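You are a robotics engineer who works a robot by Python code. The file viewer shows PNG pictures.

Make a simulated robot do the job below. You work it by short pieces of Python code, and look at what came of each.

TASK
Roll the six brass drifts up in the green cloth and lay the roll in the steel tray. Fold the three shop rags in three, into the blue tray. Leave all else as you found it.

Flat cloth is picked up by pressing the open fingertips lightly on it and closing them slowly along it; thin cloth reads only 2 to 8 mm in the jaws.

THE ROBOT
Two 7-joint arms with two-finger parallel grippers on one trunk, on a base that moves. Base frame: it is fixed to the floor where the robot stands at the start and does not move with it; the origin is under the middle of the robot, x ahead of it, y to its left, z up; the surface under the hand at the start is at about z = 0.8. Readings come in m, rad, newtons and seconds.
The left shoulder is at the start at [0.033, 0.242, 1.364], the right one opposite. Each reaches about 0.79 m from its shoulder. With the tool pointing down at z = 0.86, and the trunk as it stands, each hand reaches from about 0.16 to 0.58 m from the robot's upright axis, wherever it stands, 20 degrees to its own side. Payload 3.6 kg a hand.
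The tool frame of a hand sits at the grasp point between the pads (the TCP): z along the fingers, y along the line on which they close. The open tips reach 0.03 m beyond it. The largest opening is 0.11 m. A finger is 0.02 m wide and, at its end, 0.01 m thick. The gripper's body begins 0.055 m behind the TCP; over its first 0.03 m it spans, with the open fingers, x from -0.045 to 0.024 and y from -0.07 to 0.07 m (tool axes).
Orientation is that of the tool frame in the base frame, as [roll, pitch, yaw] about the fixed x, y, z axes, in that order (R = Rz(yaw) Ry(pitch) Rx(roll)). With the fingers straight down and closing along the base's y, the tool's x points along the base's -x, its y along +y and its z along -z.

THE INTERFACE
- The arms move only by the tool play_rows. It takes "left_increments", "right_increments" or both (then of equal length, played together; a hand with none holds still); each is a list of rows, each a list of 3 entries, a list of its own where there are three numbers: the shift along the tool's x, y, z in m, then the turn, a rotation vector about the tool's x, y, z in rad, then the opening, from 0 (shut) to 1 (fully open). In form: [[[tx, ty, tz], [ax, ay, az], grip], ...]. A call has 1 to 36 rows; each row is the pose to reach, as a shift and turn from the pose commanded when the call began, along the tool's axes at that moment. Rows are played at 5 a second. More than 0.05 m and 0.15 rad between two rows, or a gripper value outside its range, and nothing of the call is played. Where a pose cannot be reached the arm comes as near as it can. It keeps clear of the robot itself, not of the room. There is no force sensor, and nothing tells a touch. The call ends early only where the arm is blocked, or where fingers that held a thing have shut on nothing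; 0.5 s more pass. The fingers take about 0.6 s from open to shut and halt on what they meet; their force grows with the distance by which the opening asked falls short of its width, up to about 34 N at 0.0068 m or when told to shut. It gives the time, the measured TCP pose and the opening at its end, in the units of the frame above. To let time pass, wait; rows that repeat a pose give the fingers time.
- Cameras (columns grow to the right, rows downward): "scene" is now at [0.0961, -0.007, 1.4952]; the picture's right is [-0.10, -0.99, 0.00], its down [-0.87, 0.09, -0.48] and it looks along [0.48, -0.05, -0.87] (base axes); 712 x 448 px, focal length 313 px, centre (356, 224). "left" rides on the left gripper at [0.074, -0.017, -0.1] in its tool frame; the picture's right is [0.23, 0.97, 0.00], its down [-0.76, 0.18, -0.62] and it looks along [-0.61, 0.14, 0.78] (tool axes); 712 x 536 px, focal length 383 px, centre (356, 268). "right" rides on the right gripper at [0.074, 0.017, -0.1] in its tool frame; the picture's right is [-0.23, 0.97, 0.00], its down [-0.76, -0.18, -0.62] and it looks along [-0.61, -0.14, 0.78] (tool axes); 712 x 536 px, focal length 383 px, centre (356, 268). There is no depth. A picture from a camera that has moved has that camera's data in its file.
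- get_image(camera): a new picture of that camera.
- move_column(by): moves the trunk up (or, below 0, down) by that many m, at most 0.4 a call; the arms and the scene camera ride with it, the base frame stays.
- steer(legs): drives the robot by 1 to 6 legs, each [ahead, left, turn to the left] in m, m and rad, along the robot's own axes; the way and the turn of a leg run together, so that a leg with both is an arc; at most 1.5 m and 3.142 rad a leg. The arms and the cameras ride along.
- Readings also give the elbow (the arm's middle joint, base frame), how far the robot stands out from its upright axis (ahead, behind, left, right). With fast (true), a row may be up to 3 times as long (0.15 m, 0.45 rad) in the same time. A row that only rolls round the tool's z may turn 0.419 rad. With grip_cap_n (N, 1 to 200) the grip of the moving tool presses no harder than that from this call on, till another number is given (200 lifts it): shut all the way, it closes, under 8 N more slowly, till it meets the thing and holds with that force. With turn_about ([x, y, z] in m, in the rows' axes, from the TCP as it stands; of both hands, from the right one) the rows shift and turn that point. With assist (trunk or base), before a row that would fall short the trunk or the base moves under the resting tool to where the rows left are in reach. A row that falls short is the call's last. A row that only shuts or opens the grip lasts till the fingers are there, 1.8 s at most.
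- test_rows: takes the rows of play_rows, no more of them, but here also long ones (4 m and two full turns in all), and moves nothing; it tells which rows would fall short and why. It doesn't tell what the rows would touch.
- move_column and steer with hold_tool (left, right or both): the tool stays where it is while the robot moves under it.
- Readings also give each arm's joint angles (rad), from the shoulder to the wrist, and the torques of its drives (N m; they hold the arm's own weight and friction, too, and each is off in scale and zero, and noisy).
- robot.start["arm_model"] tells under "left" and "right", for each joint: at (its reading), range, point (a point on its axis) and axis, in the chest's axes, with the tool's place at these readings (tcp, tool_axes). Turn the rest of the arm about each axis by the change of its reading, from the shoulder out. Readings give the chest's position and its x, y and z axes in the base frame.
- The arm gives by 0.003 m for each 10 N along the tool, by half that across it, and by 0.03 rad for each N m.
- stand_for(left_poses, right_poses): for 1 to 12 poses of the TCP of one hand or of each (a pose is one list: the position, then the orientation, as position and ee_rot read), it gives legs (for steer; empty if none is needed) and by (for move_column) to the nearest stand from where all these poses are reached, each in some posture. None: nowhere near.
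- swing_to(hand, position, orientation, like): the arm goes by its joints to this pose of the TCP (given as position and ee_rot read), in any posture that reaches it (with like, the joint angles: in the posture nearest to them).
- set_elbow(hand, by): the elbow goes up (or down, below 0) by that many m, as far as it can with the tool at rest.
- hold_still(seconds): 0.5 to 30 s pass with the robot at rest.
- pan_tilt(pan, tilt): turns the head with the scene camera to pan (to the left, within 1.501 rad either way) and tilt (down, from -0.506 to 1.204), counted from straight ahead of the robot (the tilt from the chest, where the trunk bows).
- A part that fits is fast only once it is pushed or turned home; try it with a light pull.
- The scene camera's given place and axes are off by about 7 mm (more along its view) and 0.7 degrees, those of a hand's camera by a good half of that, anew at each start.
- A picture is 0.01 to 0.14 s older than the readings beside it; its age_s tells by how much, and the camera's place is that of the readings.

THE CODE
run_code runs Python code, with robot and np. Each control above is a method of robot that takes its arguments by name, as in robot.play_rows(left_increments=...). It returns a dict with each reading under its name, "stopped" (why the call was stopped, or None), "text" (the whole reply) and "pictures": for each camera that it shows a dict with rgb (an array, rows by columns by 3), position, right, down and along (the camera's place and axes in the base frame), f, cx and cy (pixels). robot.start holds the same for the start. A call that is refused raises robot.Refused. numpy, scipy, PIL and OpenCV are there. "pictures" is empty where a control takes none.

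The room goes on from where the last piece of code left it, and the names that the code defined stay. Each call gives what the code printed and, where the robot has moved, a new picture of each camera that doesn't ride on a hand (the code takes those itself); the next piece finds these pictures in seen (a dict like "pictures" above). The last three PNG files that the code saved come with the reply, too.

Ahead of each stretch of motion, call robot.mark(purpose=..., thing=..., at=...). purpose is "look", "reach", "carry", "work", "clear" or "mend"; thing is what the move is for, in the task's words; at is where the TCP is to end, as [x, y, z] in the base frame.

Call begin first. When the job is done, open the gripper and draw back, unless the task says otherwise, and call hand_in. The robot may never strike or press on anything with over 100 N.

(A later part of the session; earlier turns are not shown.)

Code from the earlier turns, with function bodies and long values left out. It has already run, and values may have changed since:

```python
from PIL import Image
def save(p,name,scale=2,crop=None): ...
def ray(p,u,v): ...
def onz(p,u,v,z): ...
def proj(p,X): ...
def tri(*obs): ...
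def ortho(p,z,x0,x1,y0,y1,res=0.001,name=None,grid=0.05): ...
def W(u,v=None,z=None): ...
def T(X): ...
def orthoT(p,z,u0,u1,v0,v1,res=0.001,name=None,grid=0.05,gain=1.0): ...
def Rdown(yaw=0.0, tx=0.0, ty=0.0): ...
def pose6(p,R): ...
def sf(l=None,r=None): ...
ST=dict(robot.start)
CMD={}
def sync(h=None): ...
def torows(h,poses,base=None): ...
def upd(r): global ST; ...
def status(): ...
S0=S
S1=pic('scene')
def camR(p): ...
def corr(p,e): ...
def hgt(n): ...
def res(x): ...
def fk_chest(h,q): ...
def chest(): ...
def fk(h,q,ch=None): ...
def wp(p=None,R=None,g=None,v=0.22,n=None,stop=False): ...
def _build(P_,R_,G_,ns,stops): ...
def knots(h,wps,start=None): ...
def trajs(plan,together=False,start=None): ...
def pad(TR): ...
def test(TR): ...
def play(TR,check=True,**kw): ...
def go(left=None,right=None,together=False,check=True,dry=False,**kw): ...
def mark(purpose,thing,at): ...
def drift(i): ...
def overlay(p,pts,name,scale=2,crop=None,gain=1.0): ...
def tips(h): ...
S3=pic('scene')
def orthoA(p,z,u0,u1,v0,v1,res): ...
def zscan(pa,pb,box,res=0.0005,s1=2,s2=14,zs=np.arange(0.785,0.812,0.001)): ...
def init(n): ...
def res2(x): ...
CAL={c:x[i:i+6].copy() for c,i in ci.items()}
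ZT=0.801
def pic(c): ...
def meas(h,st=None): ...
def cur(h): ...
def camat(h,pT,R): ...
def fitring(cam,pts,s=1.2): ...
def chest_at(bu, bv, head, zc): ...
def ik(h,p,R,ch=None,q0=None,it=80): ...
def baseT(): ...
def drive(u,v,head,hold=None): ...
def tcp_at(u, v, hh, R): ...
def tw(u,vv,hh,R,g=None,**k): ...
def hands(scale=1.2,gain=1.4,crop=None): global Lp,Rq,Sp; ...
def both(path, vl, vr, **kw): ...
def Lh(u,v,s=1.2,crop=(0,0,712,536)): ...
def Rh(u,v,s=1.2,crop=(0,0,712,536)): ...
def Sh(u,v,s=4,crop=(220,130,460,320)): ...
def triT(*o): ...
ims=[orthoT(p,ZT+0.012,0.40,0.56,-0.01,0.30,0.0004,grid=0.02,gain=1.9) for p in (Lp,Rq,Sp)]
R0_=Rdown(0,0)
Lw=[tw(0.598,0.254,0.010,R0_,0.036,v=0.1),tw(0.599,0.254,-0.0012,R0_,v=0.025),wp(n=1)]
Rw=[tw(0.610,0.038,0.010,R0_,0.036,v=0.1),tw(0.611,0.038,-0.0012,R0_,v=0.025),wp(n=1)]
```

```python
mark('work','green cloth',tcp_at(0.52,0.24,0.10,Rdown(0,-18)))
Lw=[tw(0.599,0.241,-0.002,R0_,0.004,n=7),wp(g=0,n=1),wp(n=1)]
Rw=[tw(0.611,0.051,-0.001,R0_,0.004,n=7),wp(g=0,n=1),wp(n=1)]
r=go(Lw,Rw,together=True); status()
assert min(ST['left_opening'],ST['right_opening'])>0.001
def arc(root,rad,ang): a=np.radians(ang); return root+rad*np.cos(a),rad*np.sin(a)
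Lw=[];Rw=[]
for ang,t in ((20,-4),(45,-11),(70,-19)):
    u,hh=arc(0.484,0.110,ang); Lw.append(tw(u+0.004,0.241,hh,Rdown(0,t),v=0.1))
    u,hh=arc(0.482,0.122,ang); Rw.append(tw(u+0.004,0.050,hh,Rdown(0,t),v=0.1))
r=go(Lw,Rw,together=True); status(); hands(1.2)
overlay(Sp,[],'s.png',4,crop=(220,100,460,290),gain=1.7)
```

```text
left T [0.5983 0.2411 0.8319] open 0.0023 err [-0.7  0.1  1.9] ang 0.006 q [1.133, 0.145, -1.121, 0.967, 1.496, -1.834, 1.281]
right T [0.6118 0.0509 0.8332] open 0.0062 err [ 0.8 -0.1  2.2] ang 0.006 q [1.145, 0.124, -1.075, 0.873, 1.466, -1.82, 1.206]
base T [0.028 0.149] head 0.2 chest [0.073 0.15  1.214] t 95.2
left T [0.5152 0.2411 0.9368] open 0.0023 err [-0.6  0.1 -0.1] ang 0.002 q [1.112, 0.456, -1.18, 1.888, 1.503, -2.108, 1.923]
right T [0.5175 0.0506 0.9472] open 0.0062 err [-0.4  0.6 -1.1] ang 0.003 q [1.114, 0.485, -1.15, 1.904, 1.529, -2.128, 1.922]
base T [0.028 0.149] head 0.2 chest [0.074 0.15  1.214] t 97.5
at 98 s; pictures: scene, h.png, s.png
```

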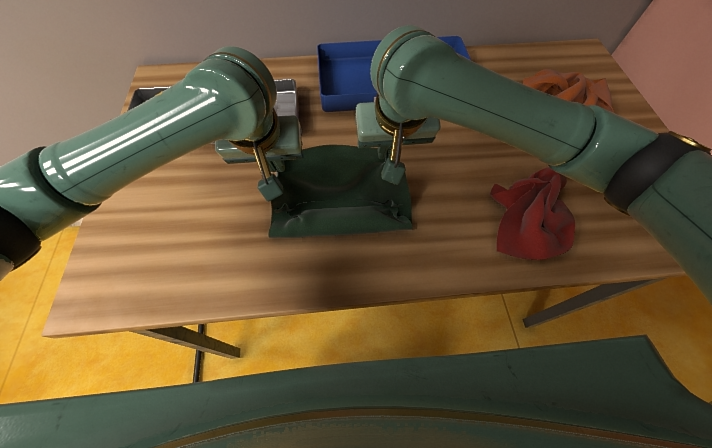

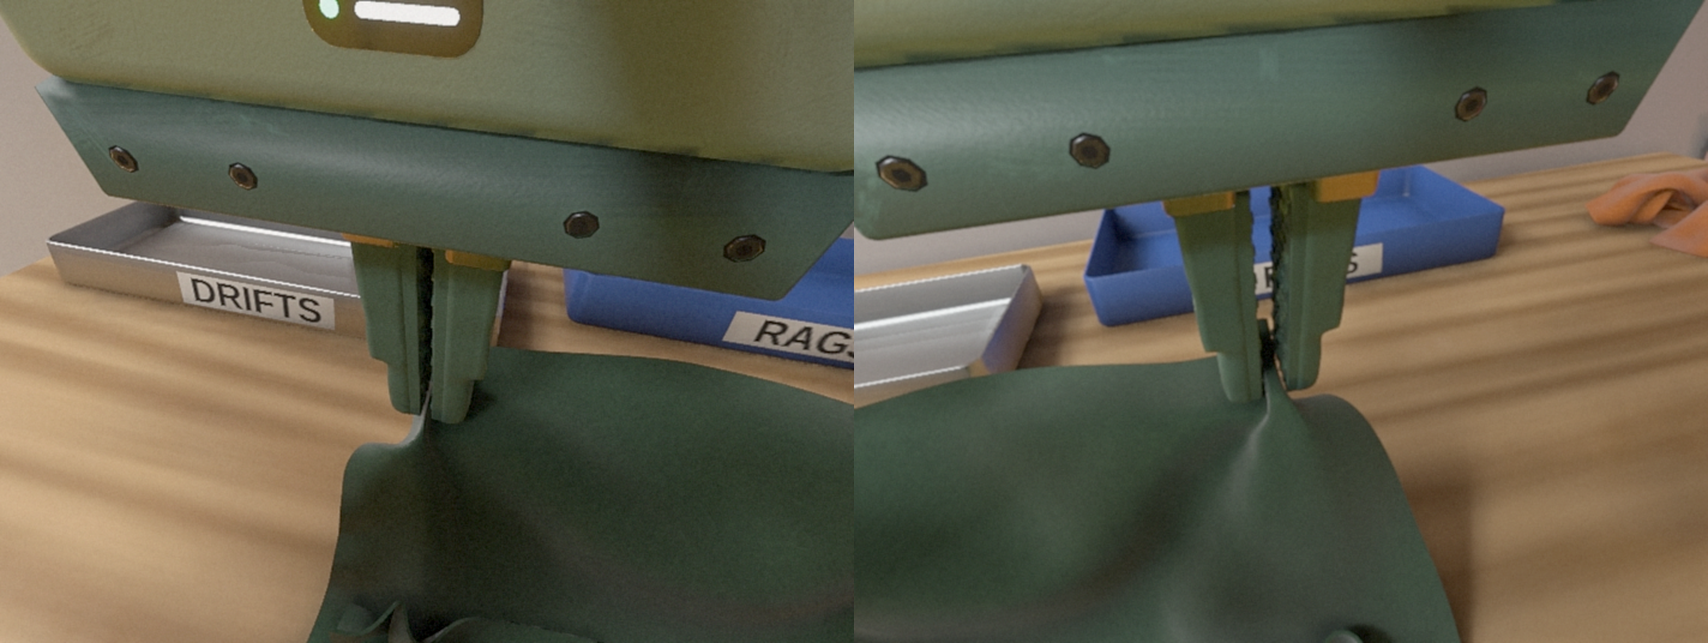

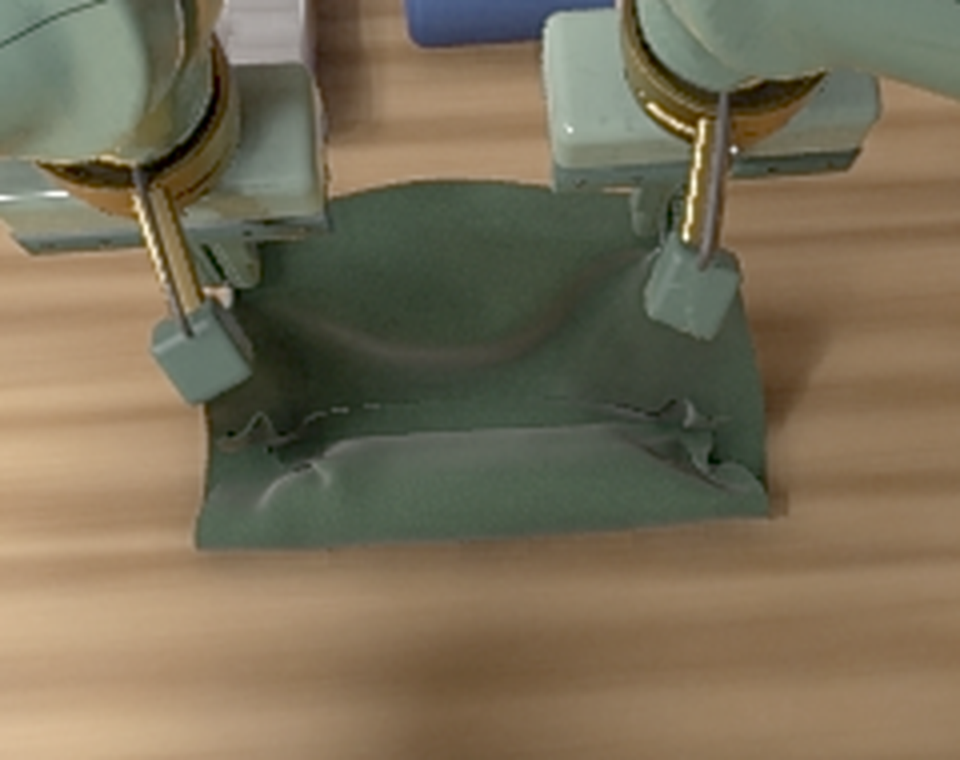

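```python
Lw=[tw(0.475,0.243,0.112,Rdown(0,-28),v=0.12),tw(0.425,0.243,0.086,Rdown(0,-39),v=0.12),tw(0.394,0.243,0.045,Rdown(0,-48),v=0.1)]
Rw=[tw(0.470,0.048,0.124,Rdown(0,-28),v=0.12),tw(0.416,0.048,0.093,Rdown(0,-39),v=0.12),tw(0.383,0.048,0.045,Rdown(0,-48),v=0.1)]
mark('work','green cloth',tcp_at(0.39,0.243,0.045,Rdown(0,-48)))
r=go(Lw,Rw,together=True); status(); hands(1.2)
overlay(Sp,[],'s.png',4,crop=(220,150,460,340),gain=1.7)
```

```text
NOT PLAYED 10 left hand would fall short: row 10 (row 10: the arm would meet the robot's body; short by 0.009 m and 0.035 rad; the last pose is in reach with the trunk moved by 0.05 m; with assist the robot looks for a place from which the rows are in reach)
right hand would fall short: row 9, 10 (row 9: the arm would meet the robot's body; short by 0.008 m and 0.017 rad; the last pose is in reach with the trunk moved by 0.05 m; with assist the robot looks for a place from which the rows are in reach)
Traceback (most recent call last):
  File "code49", line 5, in <module>
    r=go(Lw,Rw,together=True); status(); hands(1.2)
  File "code10", line 69, in go
    return play(TR,check,**kw)
  File "code10", line 55, in play
    if not ok: print('NOT PLAYED',n,txt); raise RuntimeError('unreachable')
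                                          ^^^^^^^^^^^^^^^^^^^^^^^^^^^^^^^^^
RuntimeError: unreachable
at 98 s; pictures: scene
```

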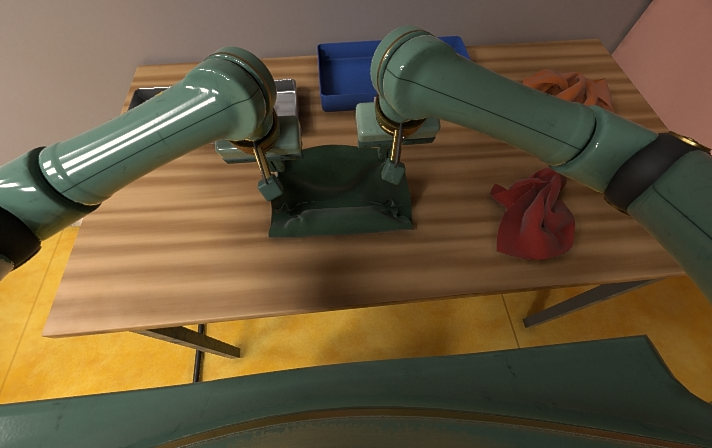

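```python
Lw=[tw(0.475,0.243,0.112,Rdown(0,-26),v=0.12),tw(0.425,0.243,0.086,Rdown(0,-32),v=0.12),tw(0.394,0.243,0.045,Rdown(0,-35),v=0.1)]
Rw=[tw(0.470,0.048,0.124,Rdown(0,-26),v=0.12),tw(0.416,0.048,0.093,Rdown(0,-32),v=0.12),tw(0.383,0.048,0.045,Rdown(0,-35),v=0.1)]
r=go(Lw,Rw,together=True); status(); hands(1.2)
overlay(Sp,[],'s.png',4,crop=(220,150,460,340),gain=1.7)
```

```text
left T [0.3769 0.2435 0.8769] open 0.0023 err [ 0.1  0.5 -0.4] ang 0.004 q [0.855, 0.565, -1.529, 2.342, 0.935, -2.22, 2.349]
right T [0.3665 0.0489 0.8763] open 0.0062 err [ 0.8  0.9 -1. ] ang 0.004 q [0.831, 0.6, -1.543, 2.375, 0.908, -2.227, 2.365]
base T [0.028 0.149] head 0.2 chest [0.073 0.15  1.214] t 99.8
at 100 s; pictures: scene, h.png, s.png
```

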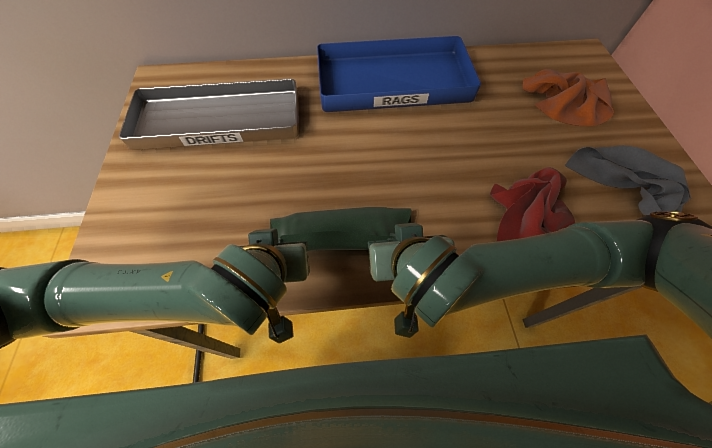

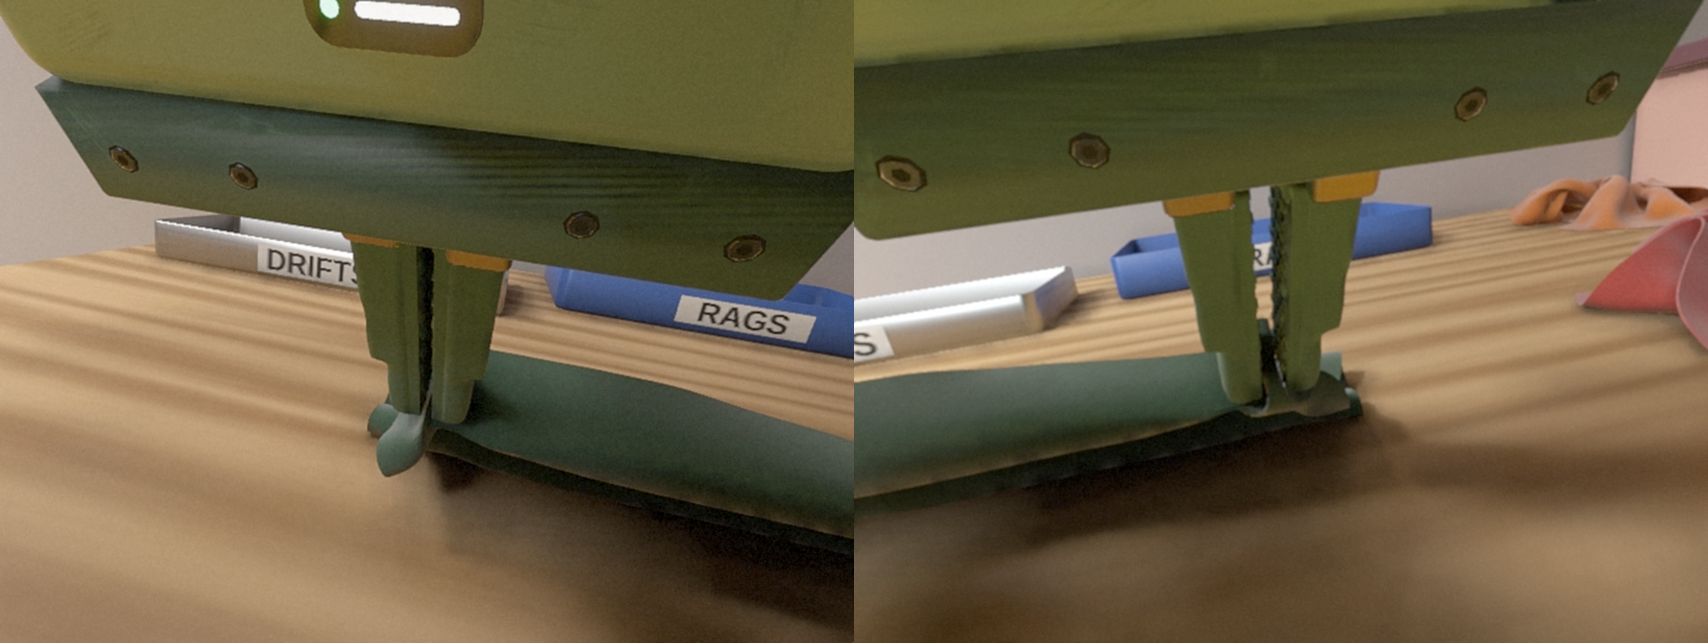

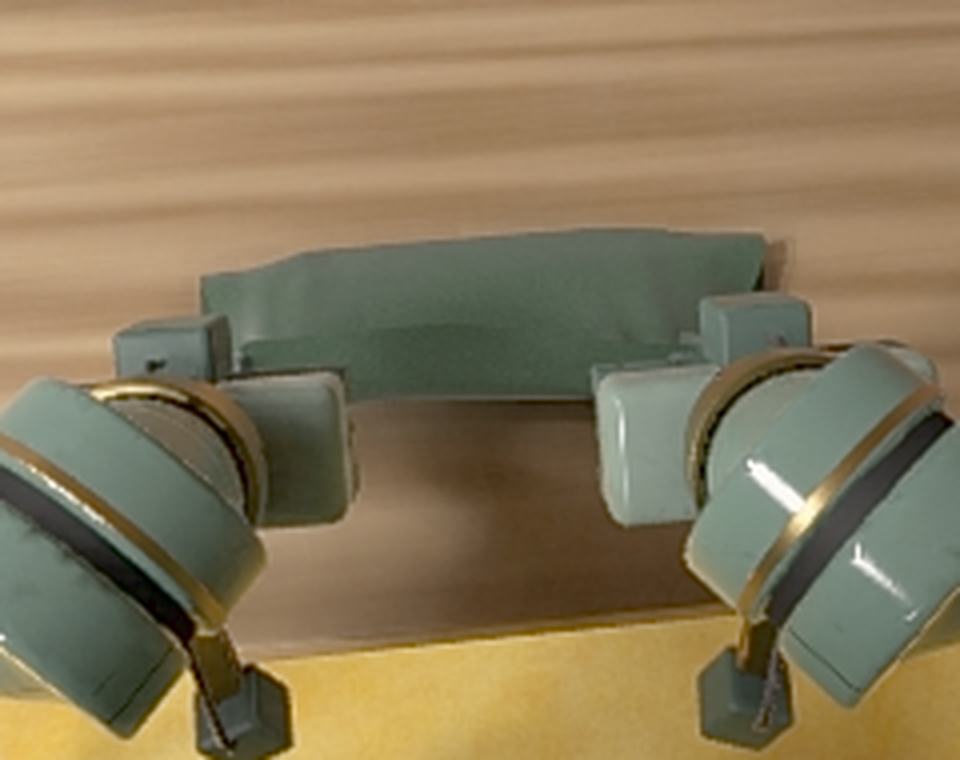

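```python
for t in (-50,-45,-40,-35):
    Lw=[tw(0.379,0.245,0.02,Rdown(0,(t-35)/2),v=0.06),tw(0.372,0.245,0.005,Rdown(0,t),v=0.04)]
    Rw=[tw(0.368,0.046,0.02,Rdown(0,(t-35)/2),v=0.06),tw(0.361,0.046,0.005,Rdown(0,t),v=0.04)]
    ok,txt,n=test(trajs({'left':Lw,'right':Rw},True)); print(t,ok)
    if ok: break
tl=t
r=go(Lw,Rw,together=True); status(); hands(1.2)
overlay(Sp,[],'s.png',4,crop=(220,150,460,340),gain=1.7)
```

```text
-50 False
-45 False
-40 True
left T [0.3526 0.2449 0.8364] open 0.0023 err [-0.1 -0.1  0. ] ang 0.007 q [-0.117, 0.262, -0.785, 2.288, 0.049, -1.724, 1.283]
right T [0.3423 0.0469 0.8356] open 0.0062 err [ 0.6  0.9 -0.8] ang 0.006 q [1.072, 0.527, -2.023, 2.314, 0.761, -2.155, 2.712]
base T [0.028 0.149] head 0.2 chest [0.073 0.15  1.214] t 103.6
at 104 s; pictures: scene, h.png, s.png
```

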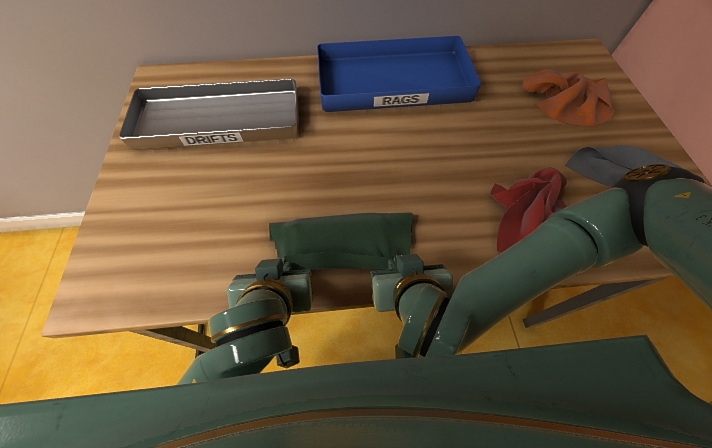

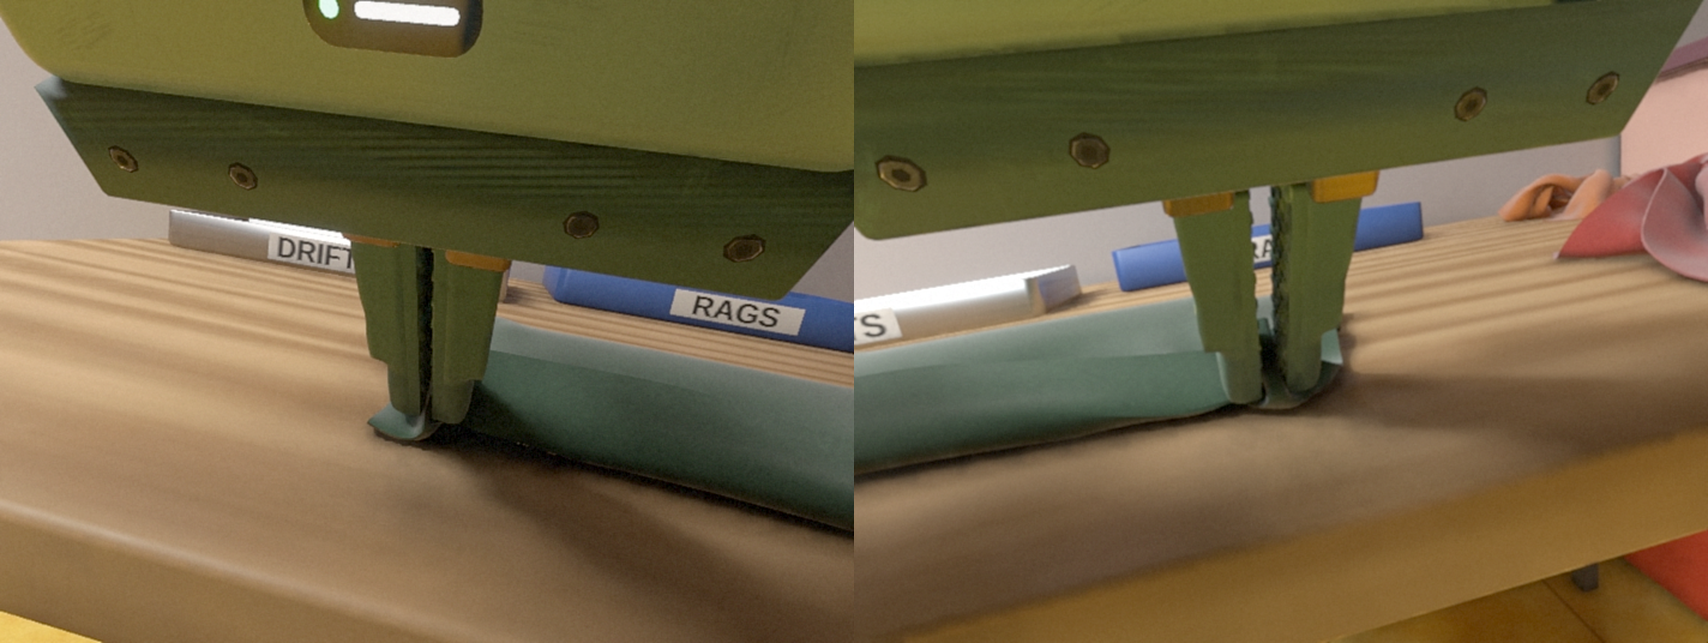

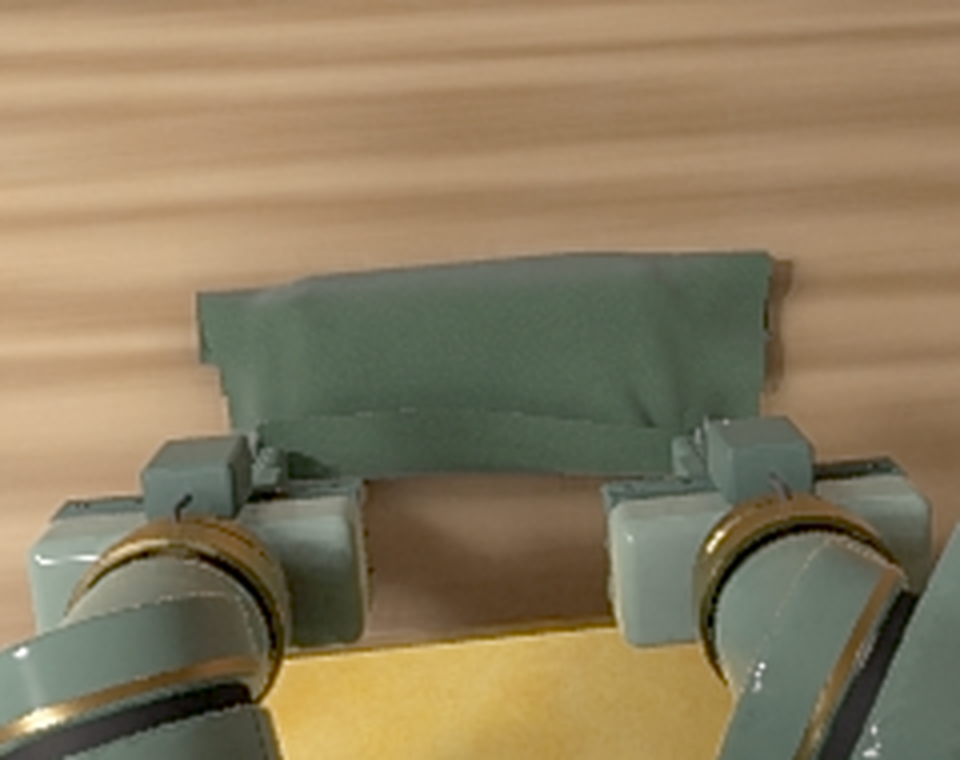

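```python
print(T(ST['left_elbow']),T(ST['right_elbow']))
Lw=[tw(0.370,0.254,0.007,Rdown(0,-39),0.024,n=4),tw(0.366,0.262,0.04,Rdown(0,-30),0.03,v=0.08),tw(0.40,0.32,0.09,Rdown(-20,-8),0.04)]
Rw=[tw(0.359,0.037,0.007,Rdown(0,-39),0.024,n=4),tw(0.358,0.029,0.04,Rdown(0,-30),0.03,v=0.08),tw(0.39,-0.06,0.11,Rdown(0,-8),0.04)]
mark('clear','green cloth',tcp_at(0.40,0.32,0.09,Rdown(-20,-8)))
r=go(Lw,Rw,together=True); status(); hands(1.2)
print(T(ST['left_elbow']),T(ST['right_elbow']))
orthoT(Sp,ZT+0.008,0.29,0.55,-0.04,0.32,0.0003,'o.png',grid=0.02,gain=1.9)
```

```text
[0.03860095 0.45256468 0.909     ] [ 0.3170126  -0.22485467  1.0371    ]
left T [0.3955 0.321  0.9233] open 0.0402 err [-0.4  1.   0.3] ang 0.004 q [0.899, 0.763, -1.066, 2.297, 1.766, -2.271, 1.752]
right T [ 0.3856 -0.0597  0.9427] open 0.0402 err [-0.3  0.3 -0.4] ang 0.003 q [1.41, 1.014, -1.588, 2.379, 1.691, -1.777, 1.948]
base T [0.028 0.149] head 0.2 chest [0.073 0.15  1.214] t 107.7
[0.27069984 0.58999509 1.048     ] [ 0.27733601 -0.34073067  1.1579    ]
at 108 s; pictures: scene, h.png, o.png
```

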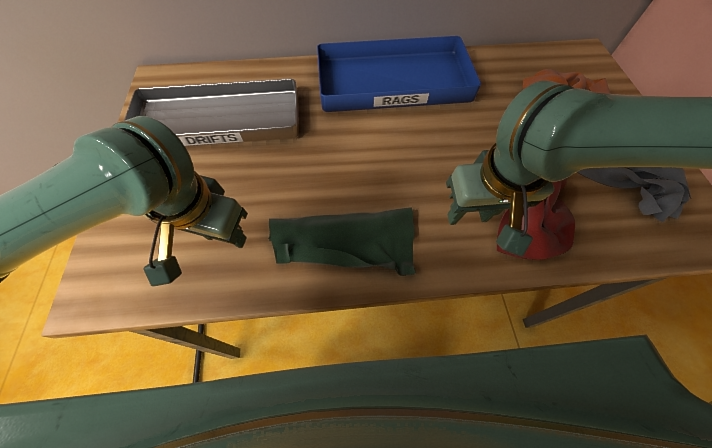

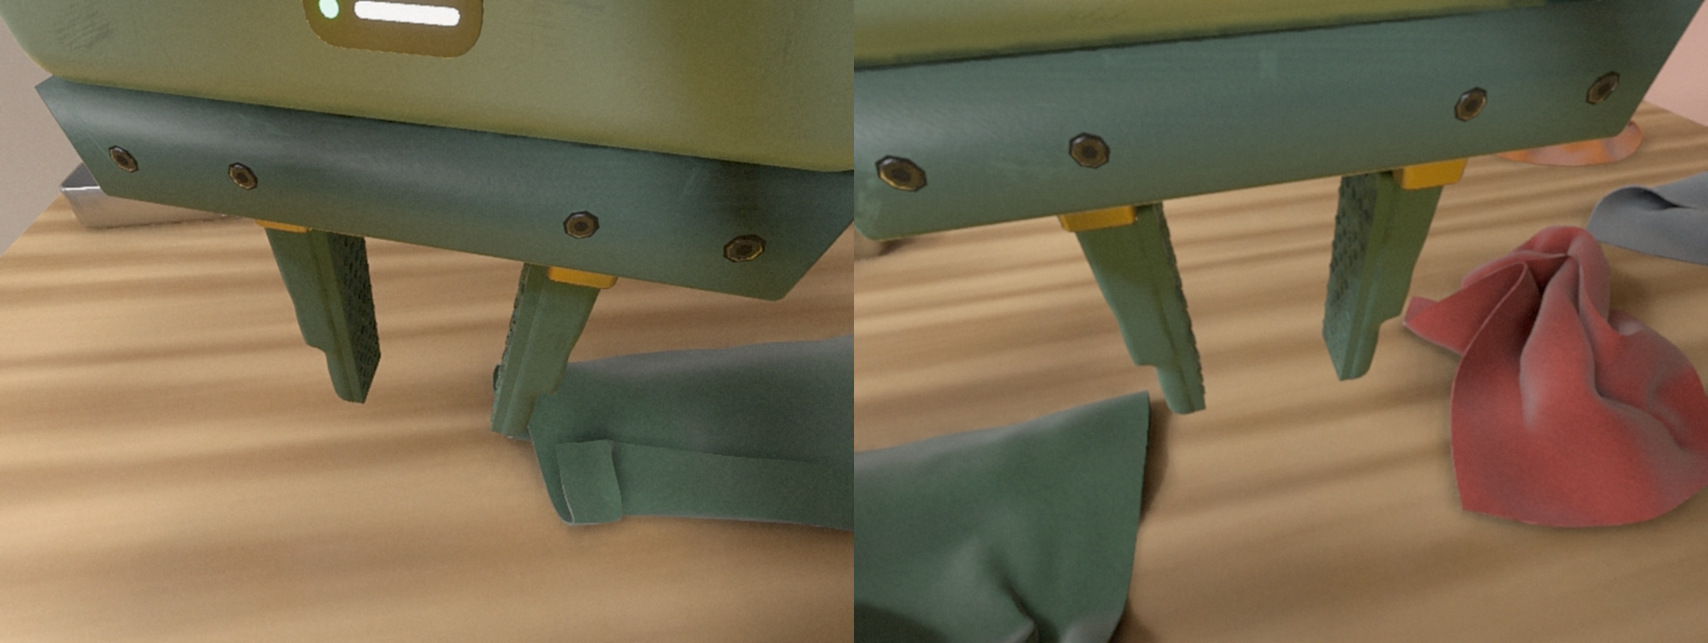

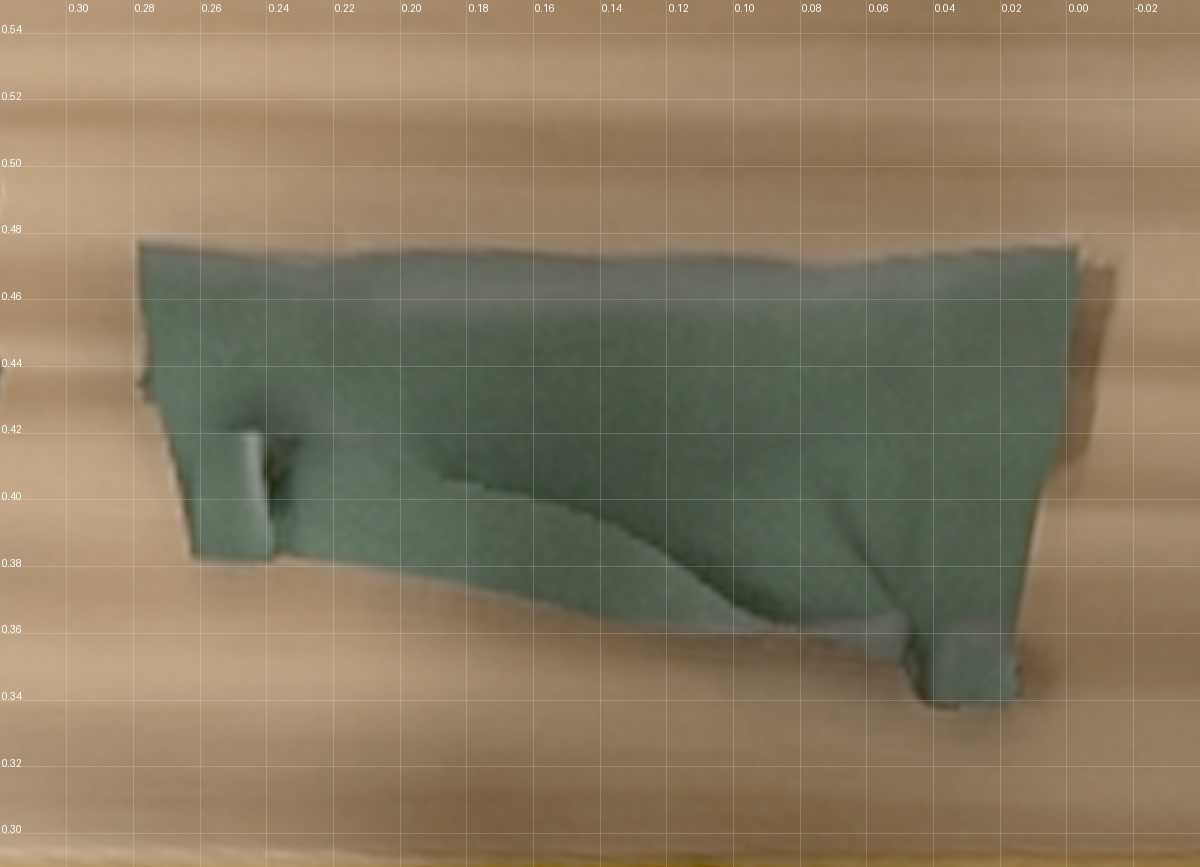

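```python
Rs=Rdown(-10,0)
mark('mend','green cloth',tcp_at(0.335,0.195,0.002,Rs))
r=go([tw(0.402,0.20,0.035,Rs,0.062),tw(0.401,0.192,0.008,Rs,v=0.08),tw(0.400,0.192,0.0012,Rs,v=0.025)]); status()
r=go([tw(0.345,0.195,0.0008,Rs,v=0.06),tw(0.33,0.196,0.012,Rs,v=0.06),tw(0.345,0.19,0.06,Rdown(-35,0),0.07,v=0.15)]); status(); hands(1.2)
orthoT(Sp,ZT+0.008,0.29,0.55,-0.04,0.32,0.0003,'o.png',grid=0.02,gain=1.9)
```

```text
left T [0.3994 0.1917 0.8331] open 0.0624 err [-0.6 -0.3 -0.1] ang 0.004 q [0.85, 0.323, -1.234, 1.847, 1.576, -2.199, 1.904]
right T [ 0.386  -0.0599  0.9422] open 0.0402 err [ 0.2  0.1 -0.9] ang 0.003 q [1.408, 1.014, -1.588, 2.379, 1.689, -1.778, 1.95]
base T [0.028 0.149] head 0.2 chest [0.073 0.15  1.214] t 109.7
left T [0.3448 0.19   0.892 ] open 0.0702 err [-0.2 -0.   0. ] ang 0.002 q [0.967, 0.353, -1.323, 2.121, 1.848, -2.375, 1.861]
right T [ 0.386  -0.0599  0.9422] open 0.0402 err [ 0.2  0.1 -0.9] ang 0.003 q [1.41, 1.014, -1.588, 2.379, 1.689, -1.778, 1.95]
base T [0.028 0.149] head 0.2 chest [0.073 0.15  1.214] t 112.3
at 112 s; pictures: scene, h.png, o.png
```

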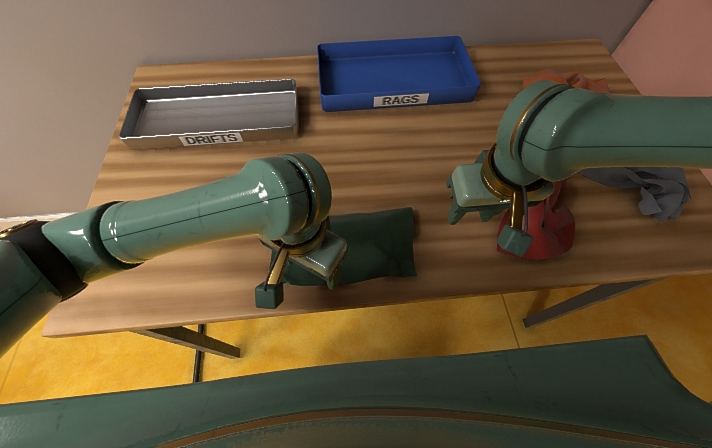

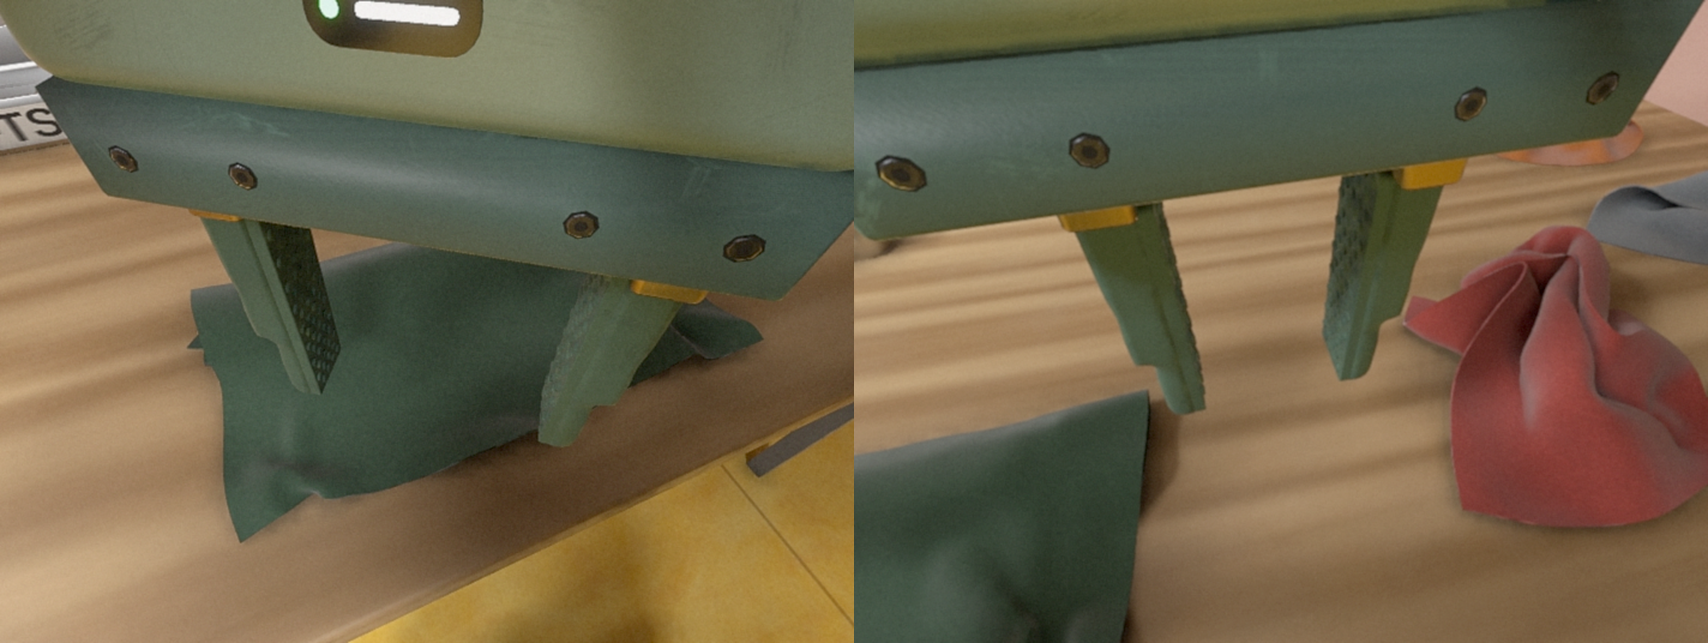

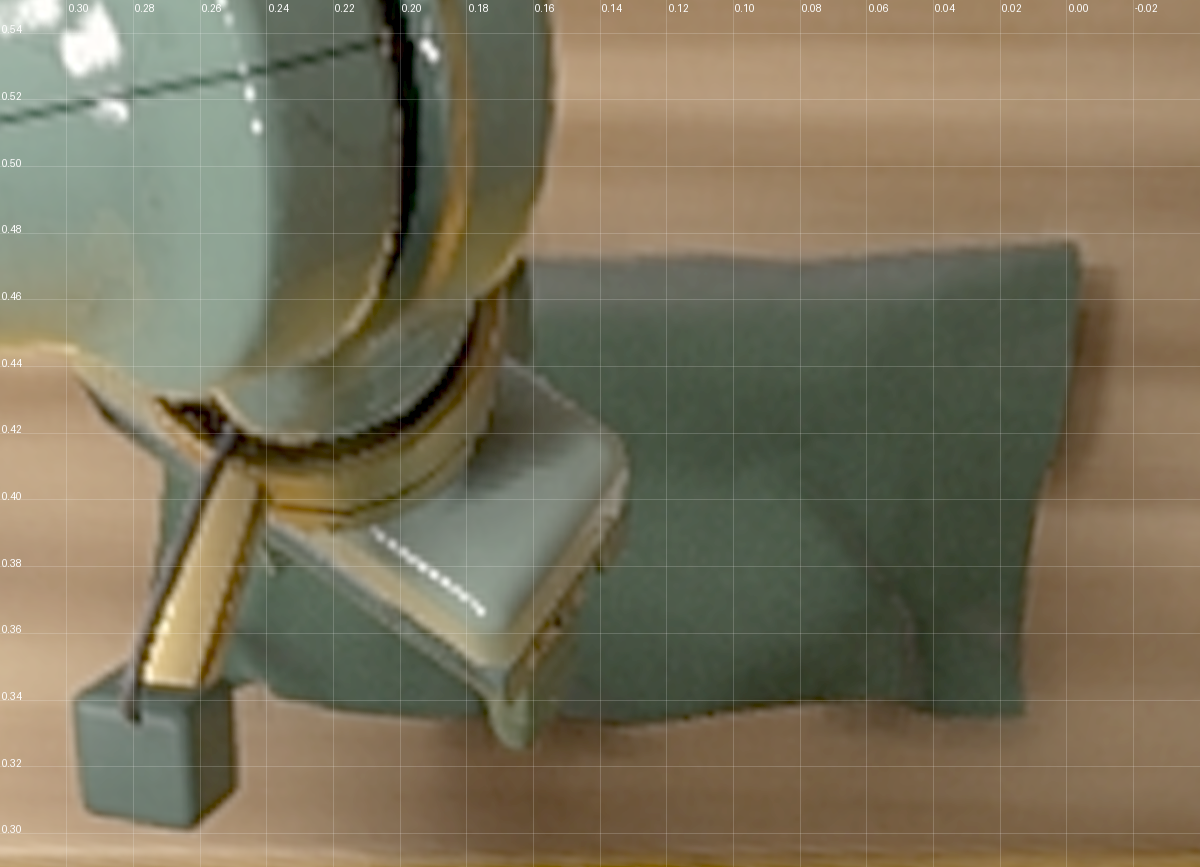

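```python
Rg=Rdown(-90,0)
mark('reach','the roll',tcp_at(0.442,0.145,0.003,Rg))
r=go([tw(0.435,0.150,0.06,Rg,0.078),tw(0.442,0.145,0.035,Rg,v=0.08)]); status(); hands(1.2)
ims=[orthoT(p,ZT+0.008,0.32,0.52,-0.02,0.30,0.0004,grid=0.02,gain=1.9) for p in (Lp,Sp)]
Image.fromarray(np.vstack([np.array(i) for i in ims])).save('o.png')
```

```text
left T [0.4416 0.1452 0.8667] open 0.076 err [-0.4  0.2 -0.3] ang 0.003 q [0.878, 0.11, -1.087, 1.646, 1.651, -2.4, 0.524]
right T [ 0.3862 -0.06    0.9423] open 0.0402 err [ 0.4 -0.  -0.8] ang 0.005 q [1.41, 1.014, -1.588, 2.379, 1.691, -1.78, 1.95]
base T [0.028 0.149] head 0.2 chest [0.074 0.149 1.214] t 114.5
at 114 s; pictures: scene, h.png, o.png
```

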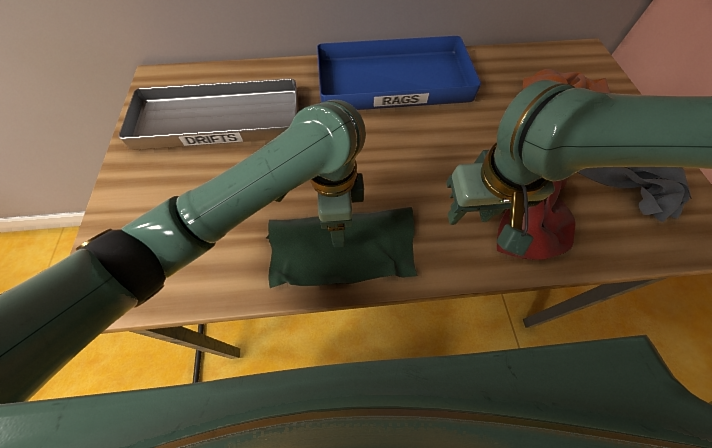

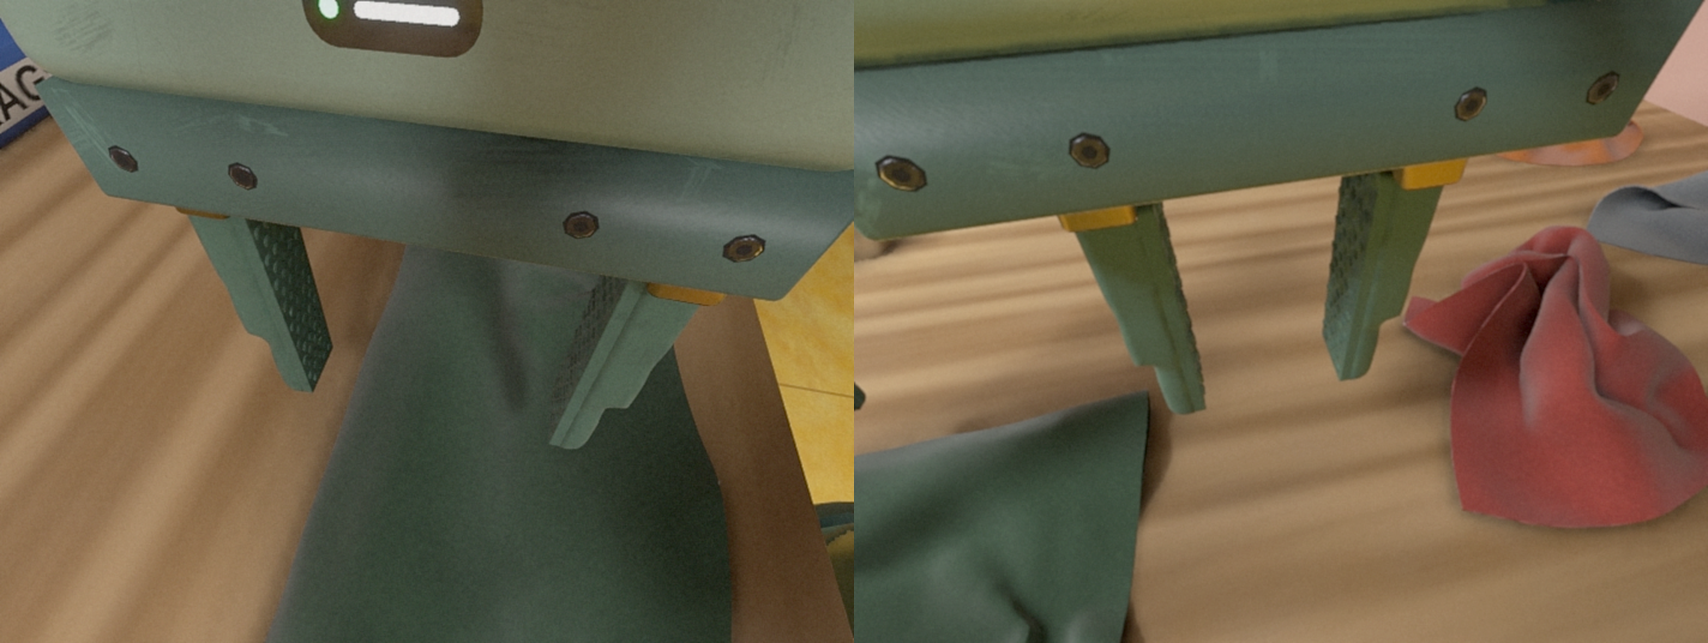

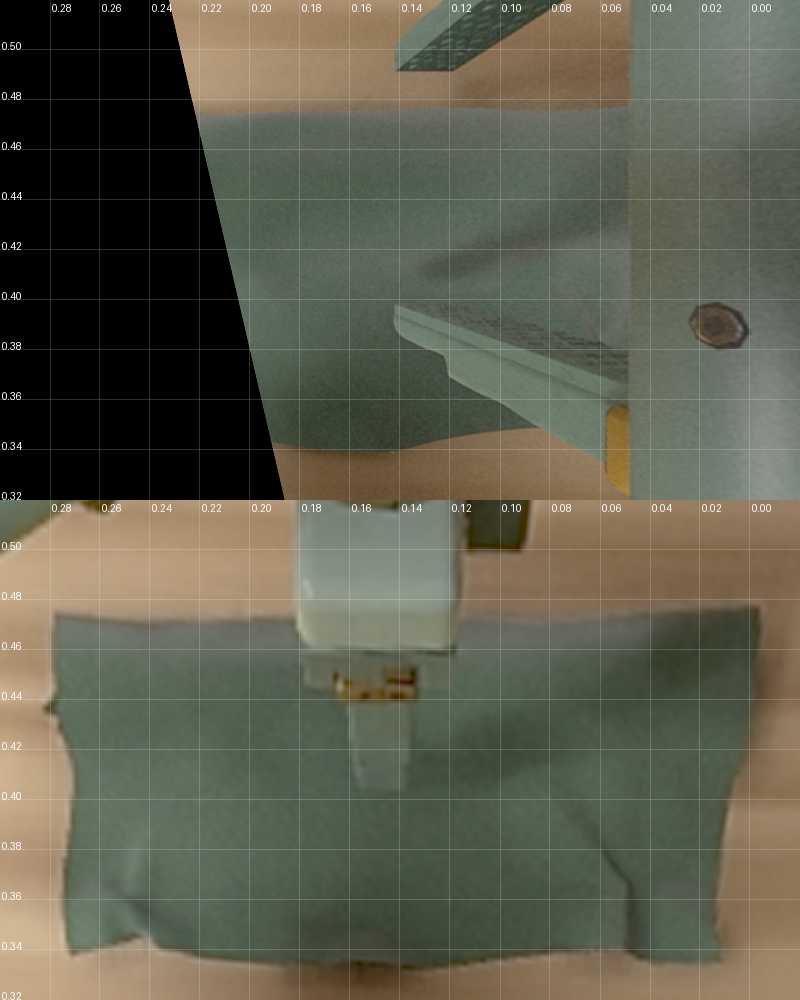

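```python
r=go([tw(0.445,0.145,0.012,Rg,v=0.06),tw(0.445,0.145,0.0025,Rg,v=0.025),wp(n=1)]); status()
if meas('left')[0][2]-CMD['left'][0][2]<0.0015:
    r=go([wp(g=0.03,n=9),wp(g=0.0,n=2),wp(n=1)]); status()
hands(1.2)
orthoT(Sp,ZT+0.008,0.29,0.55,-0.04,0.32,0.0003,'o.png',grid=0.02,gain=1.9)
```

```text
left T [0.4445 0.1449 0.8349] open 0.076 err [-0.5 -0.1  0.4] ang 0.002 q [0.803, 0.087, -1.058, 1.571, 1.484, -2.3, 0.375]
right T [ 0.3859 -0.0596  0.9421] open 0.0402 err [ 0.1  0.4 -1. ] ang 0.003 q [1.408, 1.012, -1.588, 2.377, 1.689, -1.777, 1.948]
base T [0.028 0.149] head 0.2 chest [0.074 0.15  1.214] t 115.5
left T [0.4447 0.1455 0.834 ] open 0.0495 err [-0.3  0.5 -0.5] ang 0.003 q [0.803, 0.089, -1.059, 1.571, 1.478, -2.297, 0.374]
right T [ 0.386  -0.0596  0.9422] open 0.0402 err [ 0.2  0.4 -0.9] ang 0.003 q [1.408, 1.014, -1.588, 2.379, 1.689, -1.778, 1.948]
base T [0.028 0.149] head 0.2 chest [0.074 0.15  1.214] t 119.2
at 121 s; pictures: scene, h.png, o.png
```

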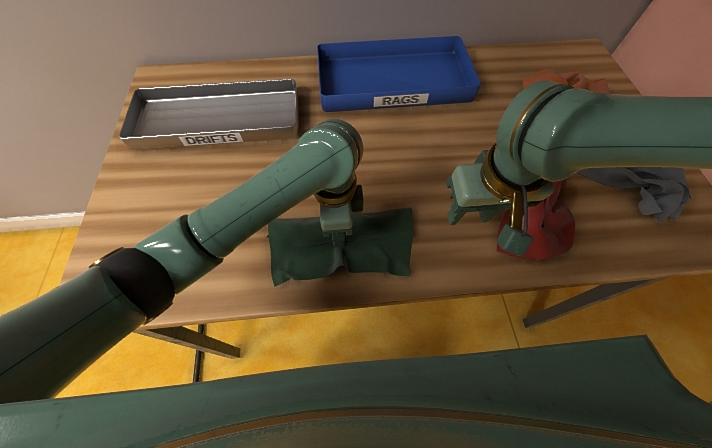

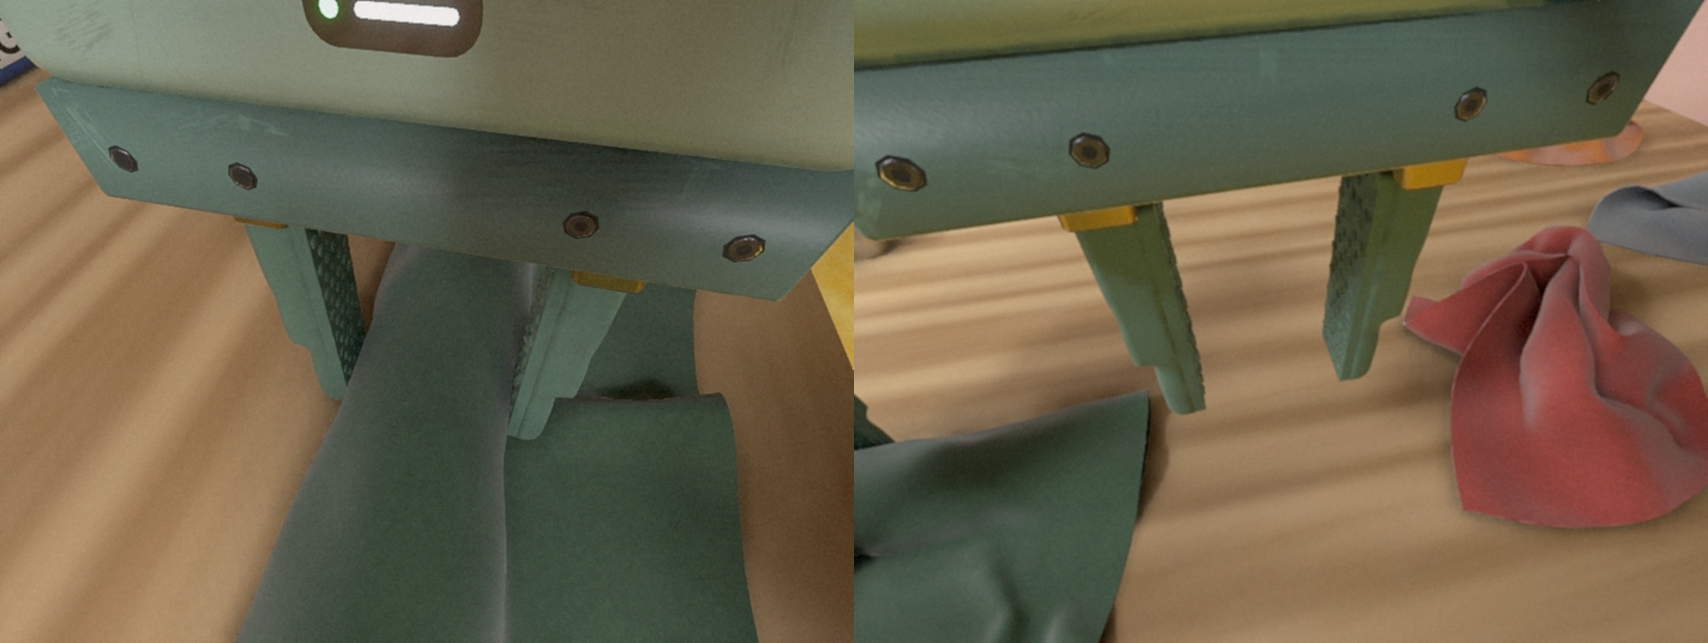

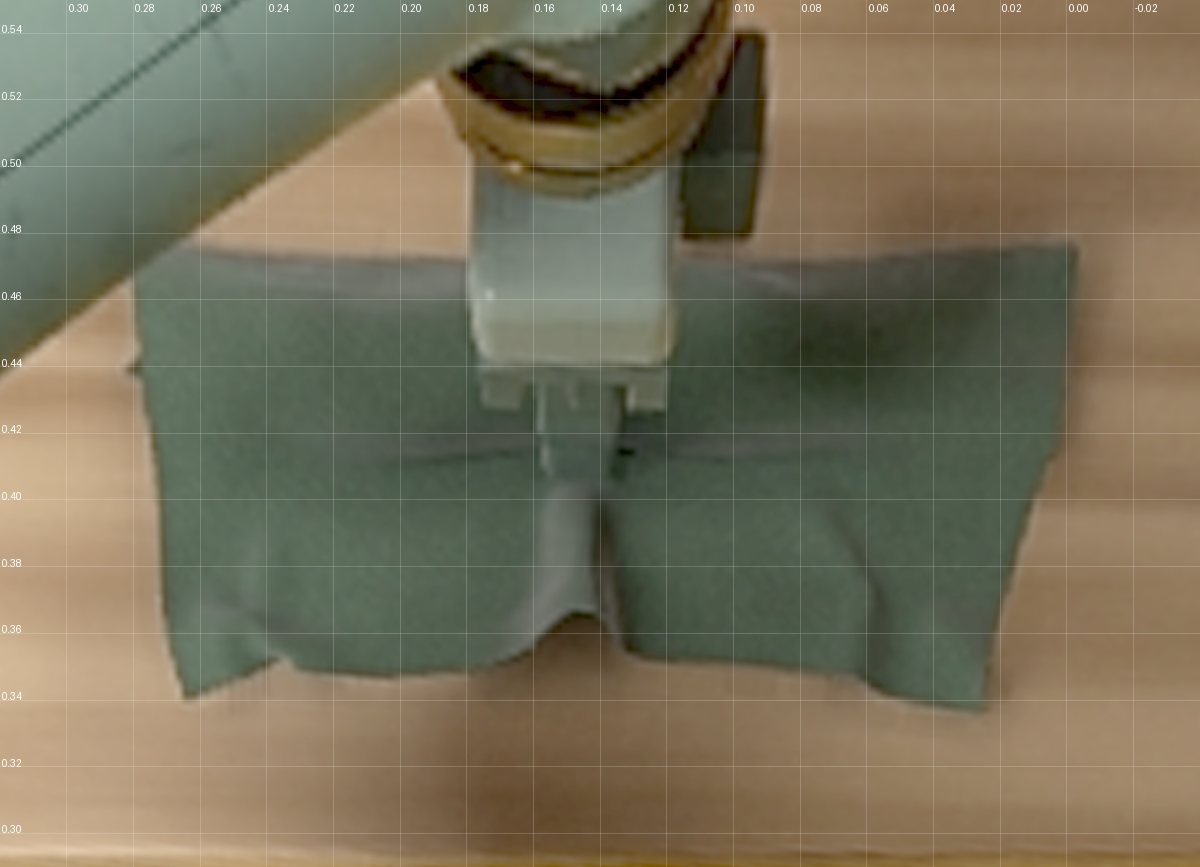

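```python
mark('carry','the roll',[0.785,0.405,0.84])
r=go([tw(0.446,0.145,0.022,Rg,v=0.03)]); status(); hands(1.2)
ims=[orthoT(Sp,ZT+z,0.65,1.02,-0.28,0.66,0.0006,grid=0.02,gain=1.5) for z in (0.002,0.036)]
Image.fromarray(np.vstack([np.array(i) for i in ims])).save('o.png')
S0c=corr(S0,CAL['scene']);S3c=corr(S3['raw'],CAL['scene']);S1c=corr(S1,CAL['scene'])
print(triT((S3c,284/2.5,375/2.5),(S1c,393/2.5,445/2.5),(S0c,512/2.5,294/2.5)),triT((S3c,790/2.5,132/2.5),(S1c,803/2.5,231/2.5),(S0c,921/2.5,188/2.5)),triT((S3c,1204/2.5,236/2.5),(S1c,1146/2.5,326/2.5)))
```

```text
left T [0.4458 0.1452 0.8561] open 0.0156 err [-0.2  0.2  2.1] ang 0.003 q [0.846, 0.096, -1.061, 1.609, 1.578, -2.367, 0.456]
right T [ 0.3857 -0.0595  0.9422] open 0.0402 err [-0.1  0.5 -0.9] ang 0.005 q [1.408, 1.012, -1.588, 2.377, 1.688, -1.777, 1.948]
base T [0.028 0.149] head 0.2 chest [0.073 0.15  1.214] t 122.9
(array([0.6973, 0.6005, 0.0309]), [0.1, 0.3, 0.2]) (array([0.9543, 0.1598, 0.0545]), [0.3, 0.2, 0.1]) (array([ 0.7683, -0.2136,  0.0509]), [0.4, 0.3])
at 123 s; pictures: scene, h.png, o.png
```

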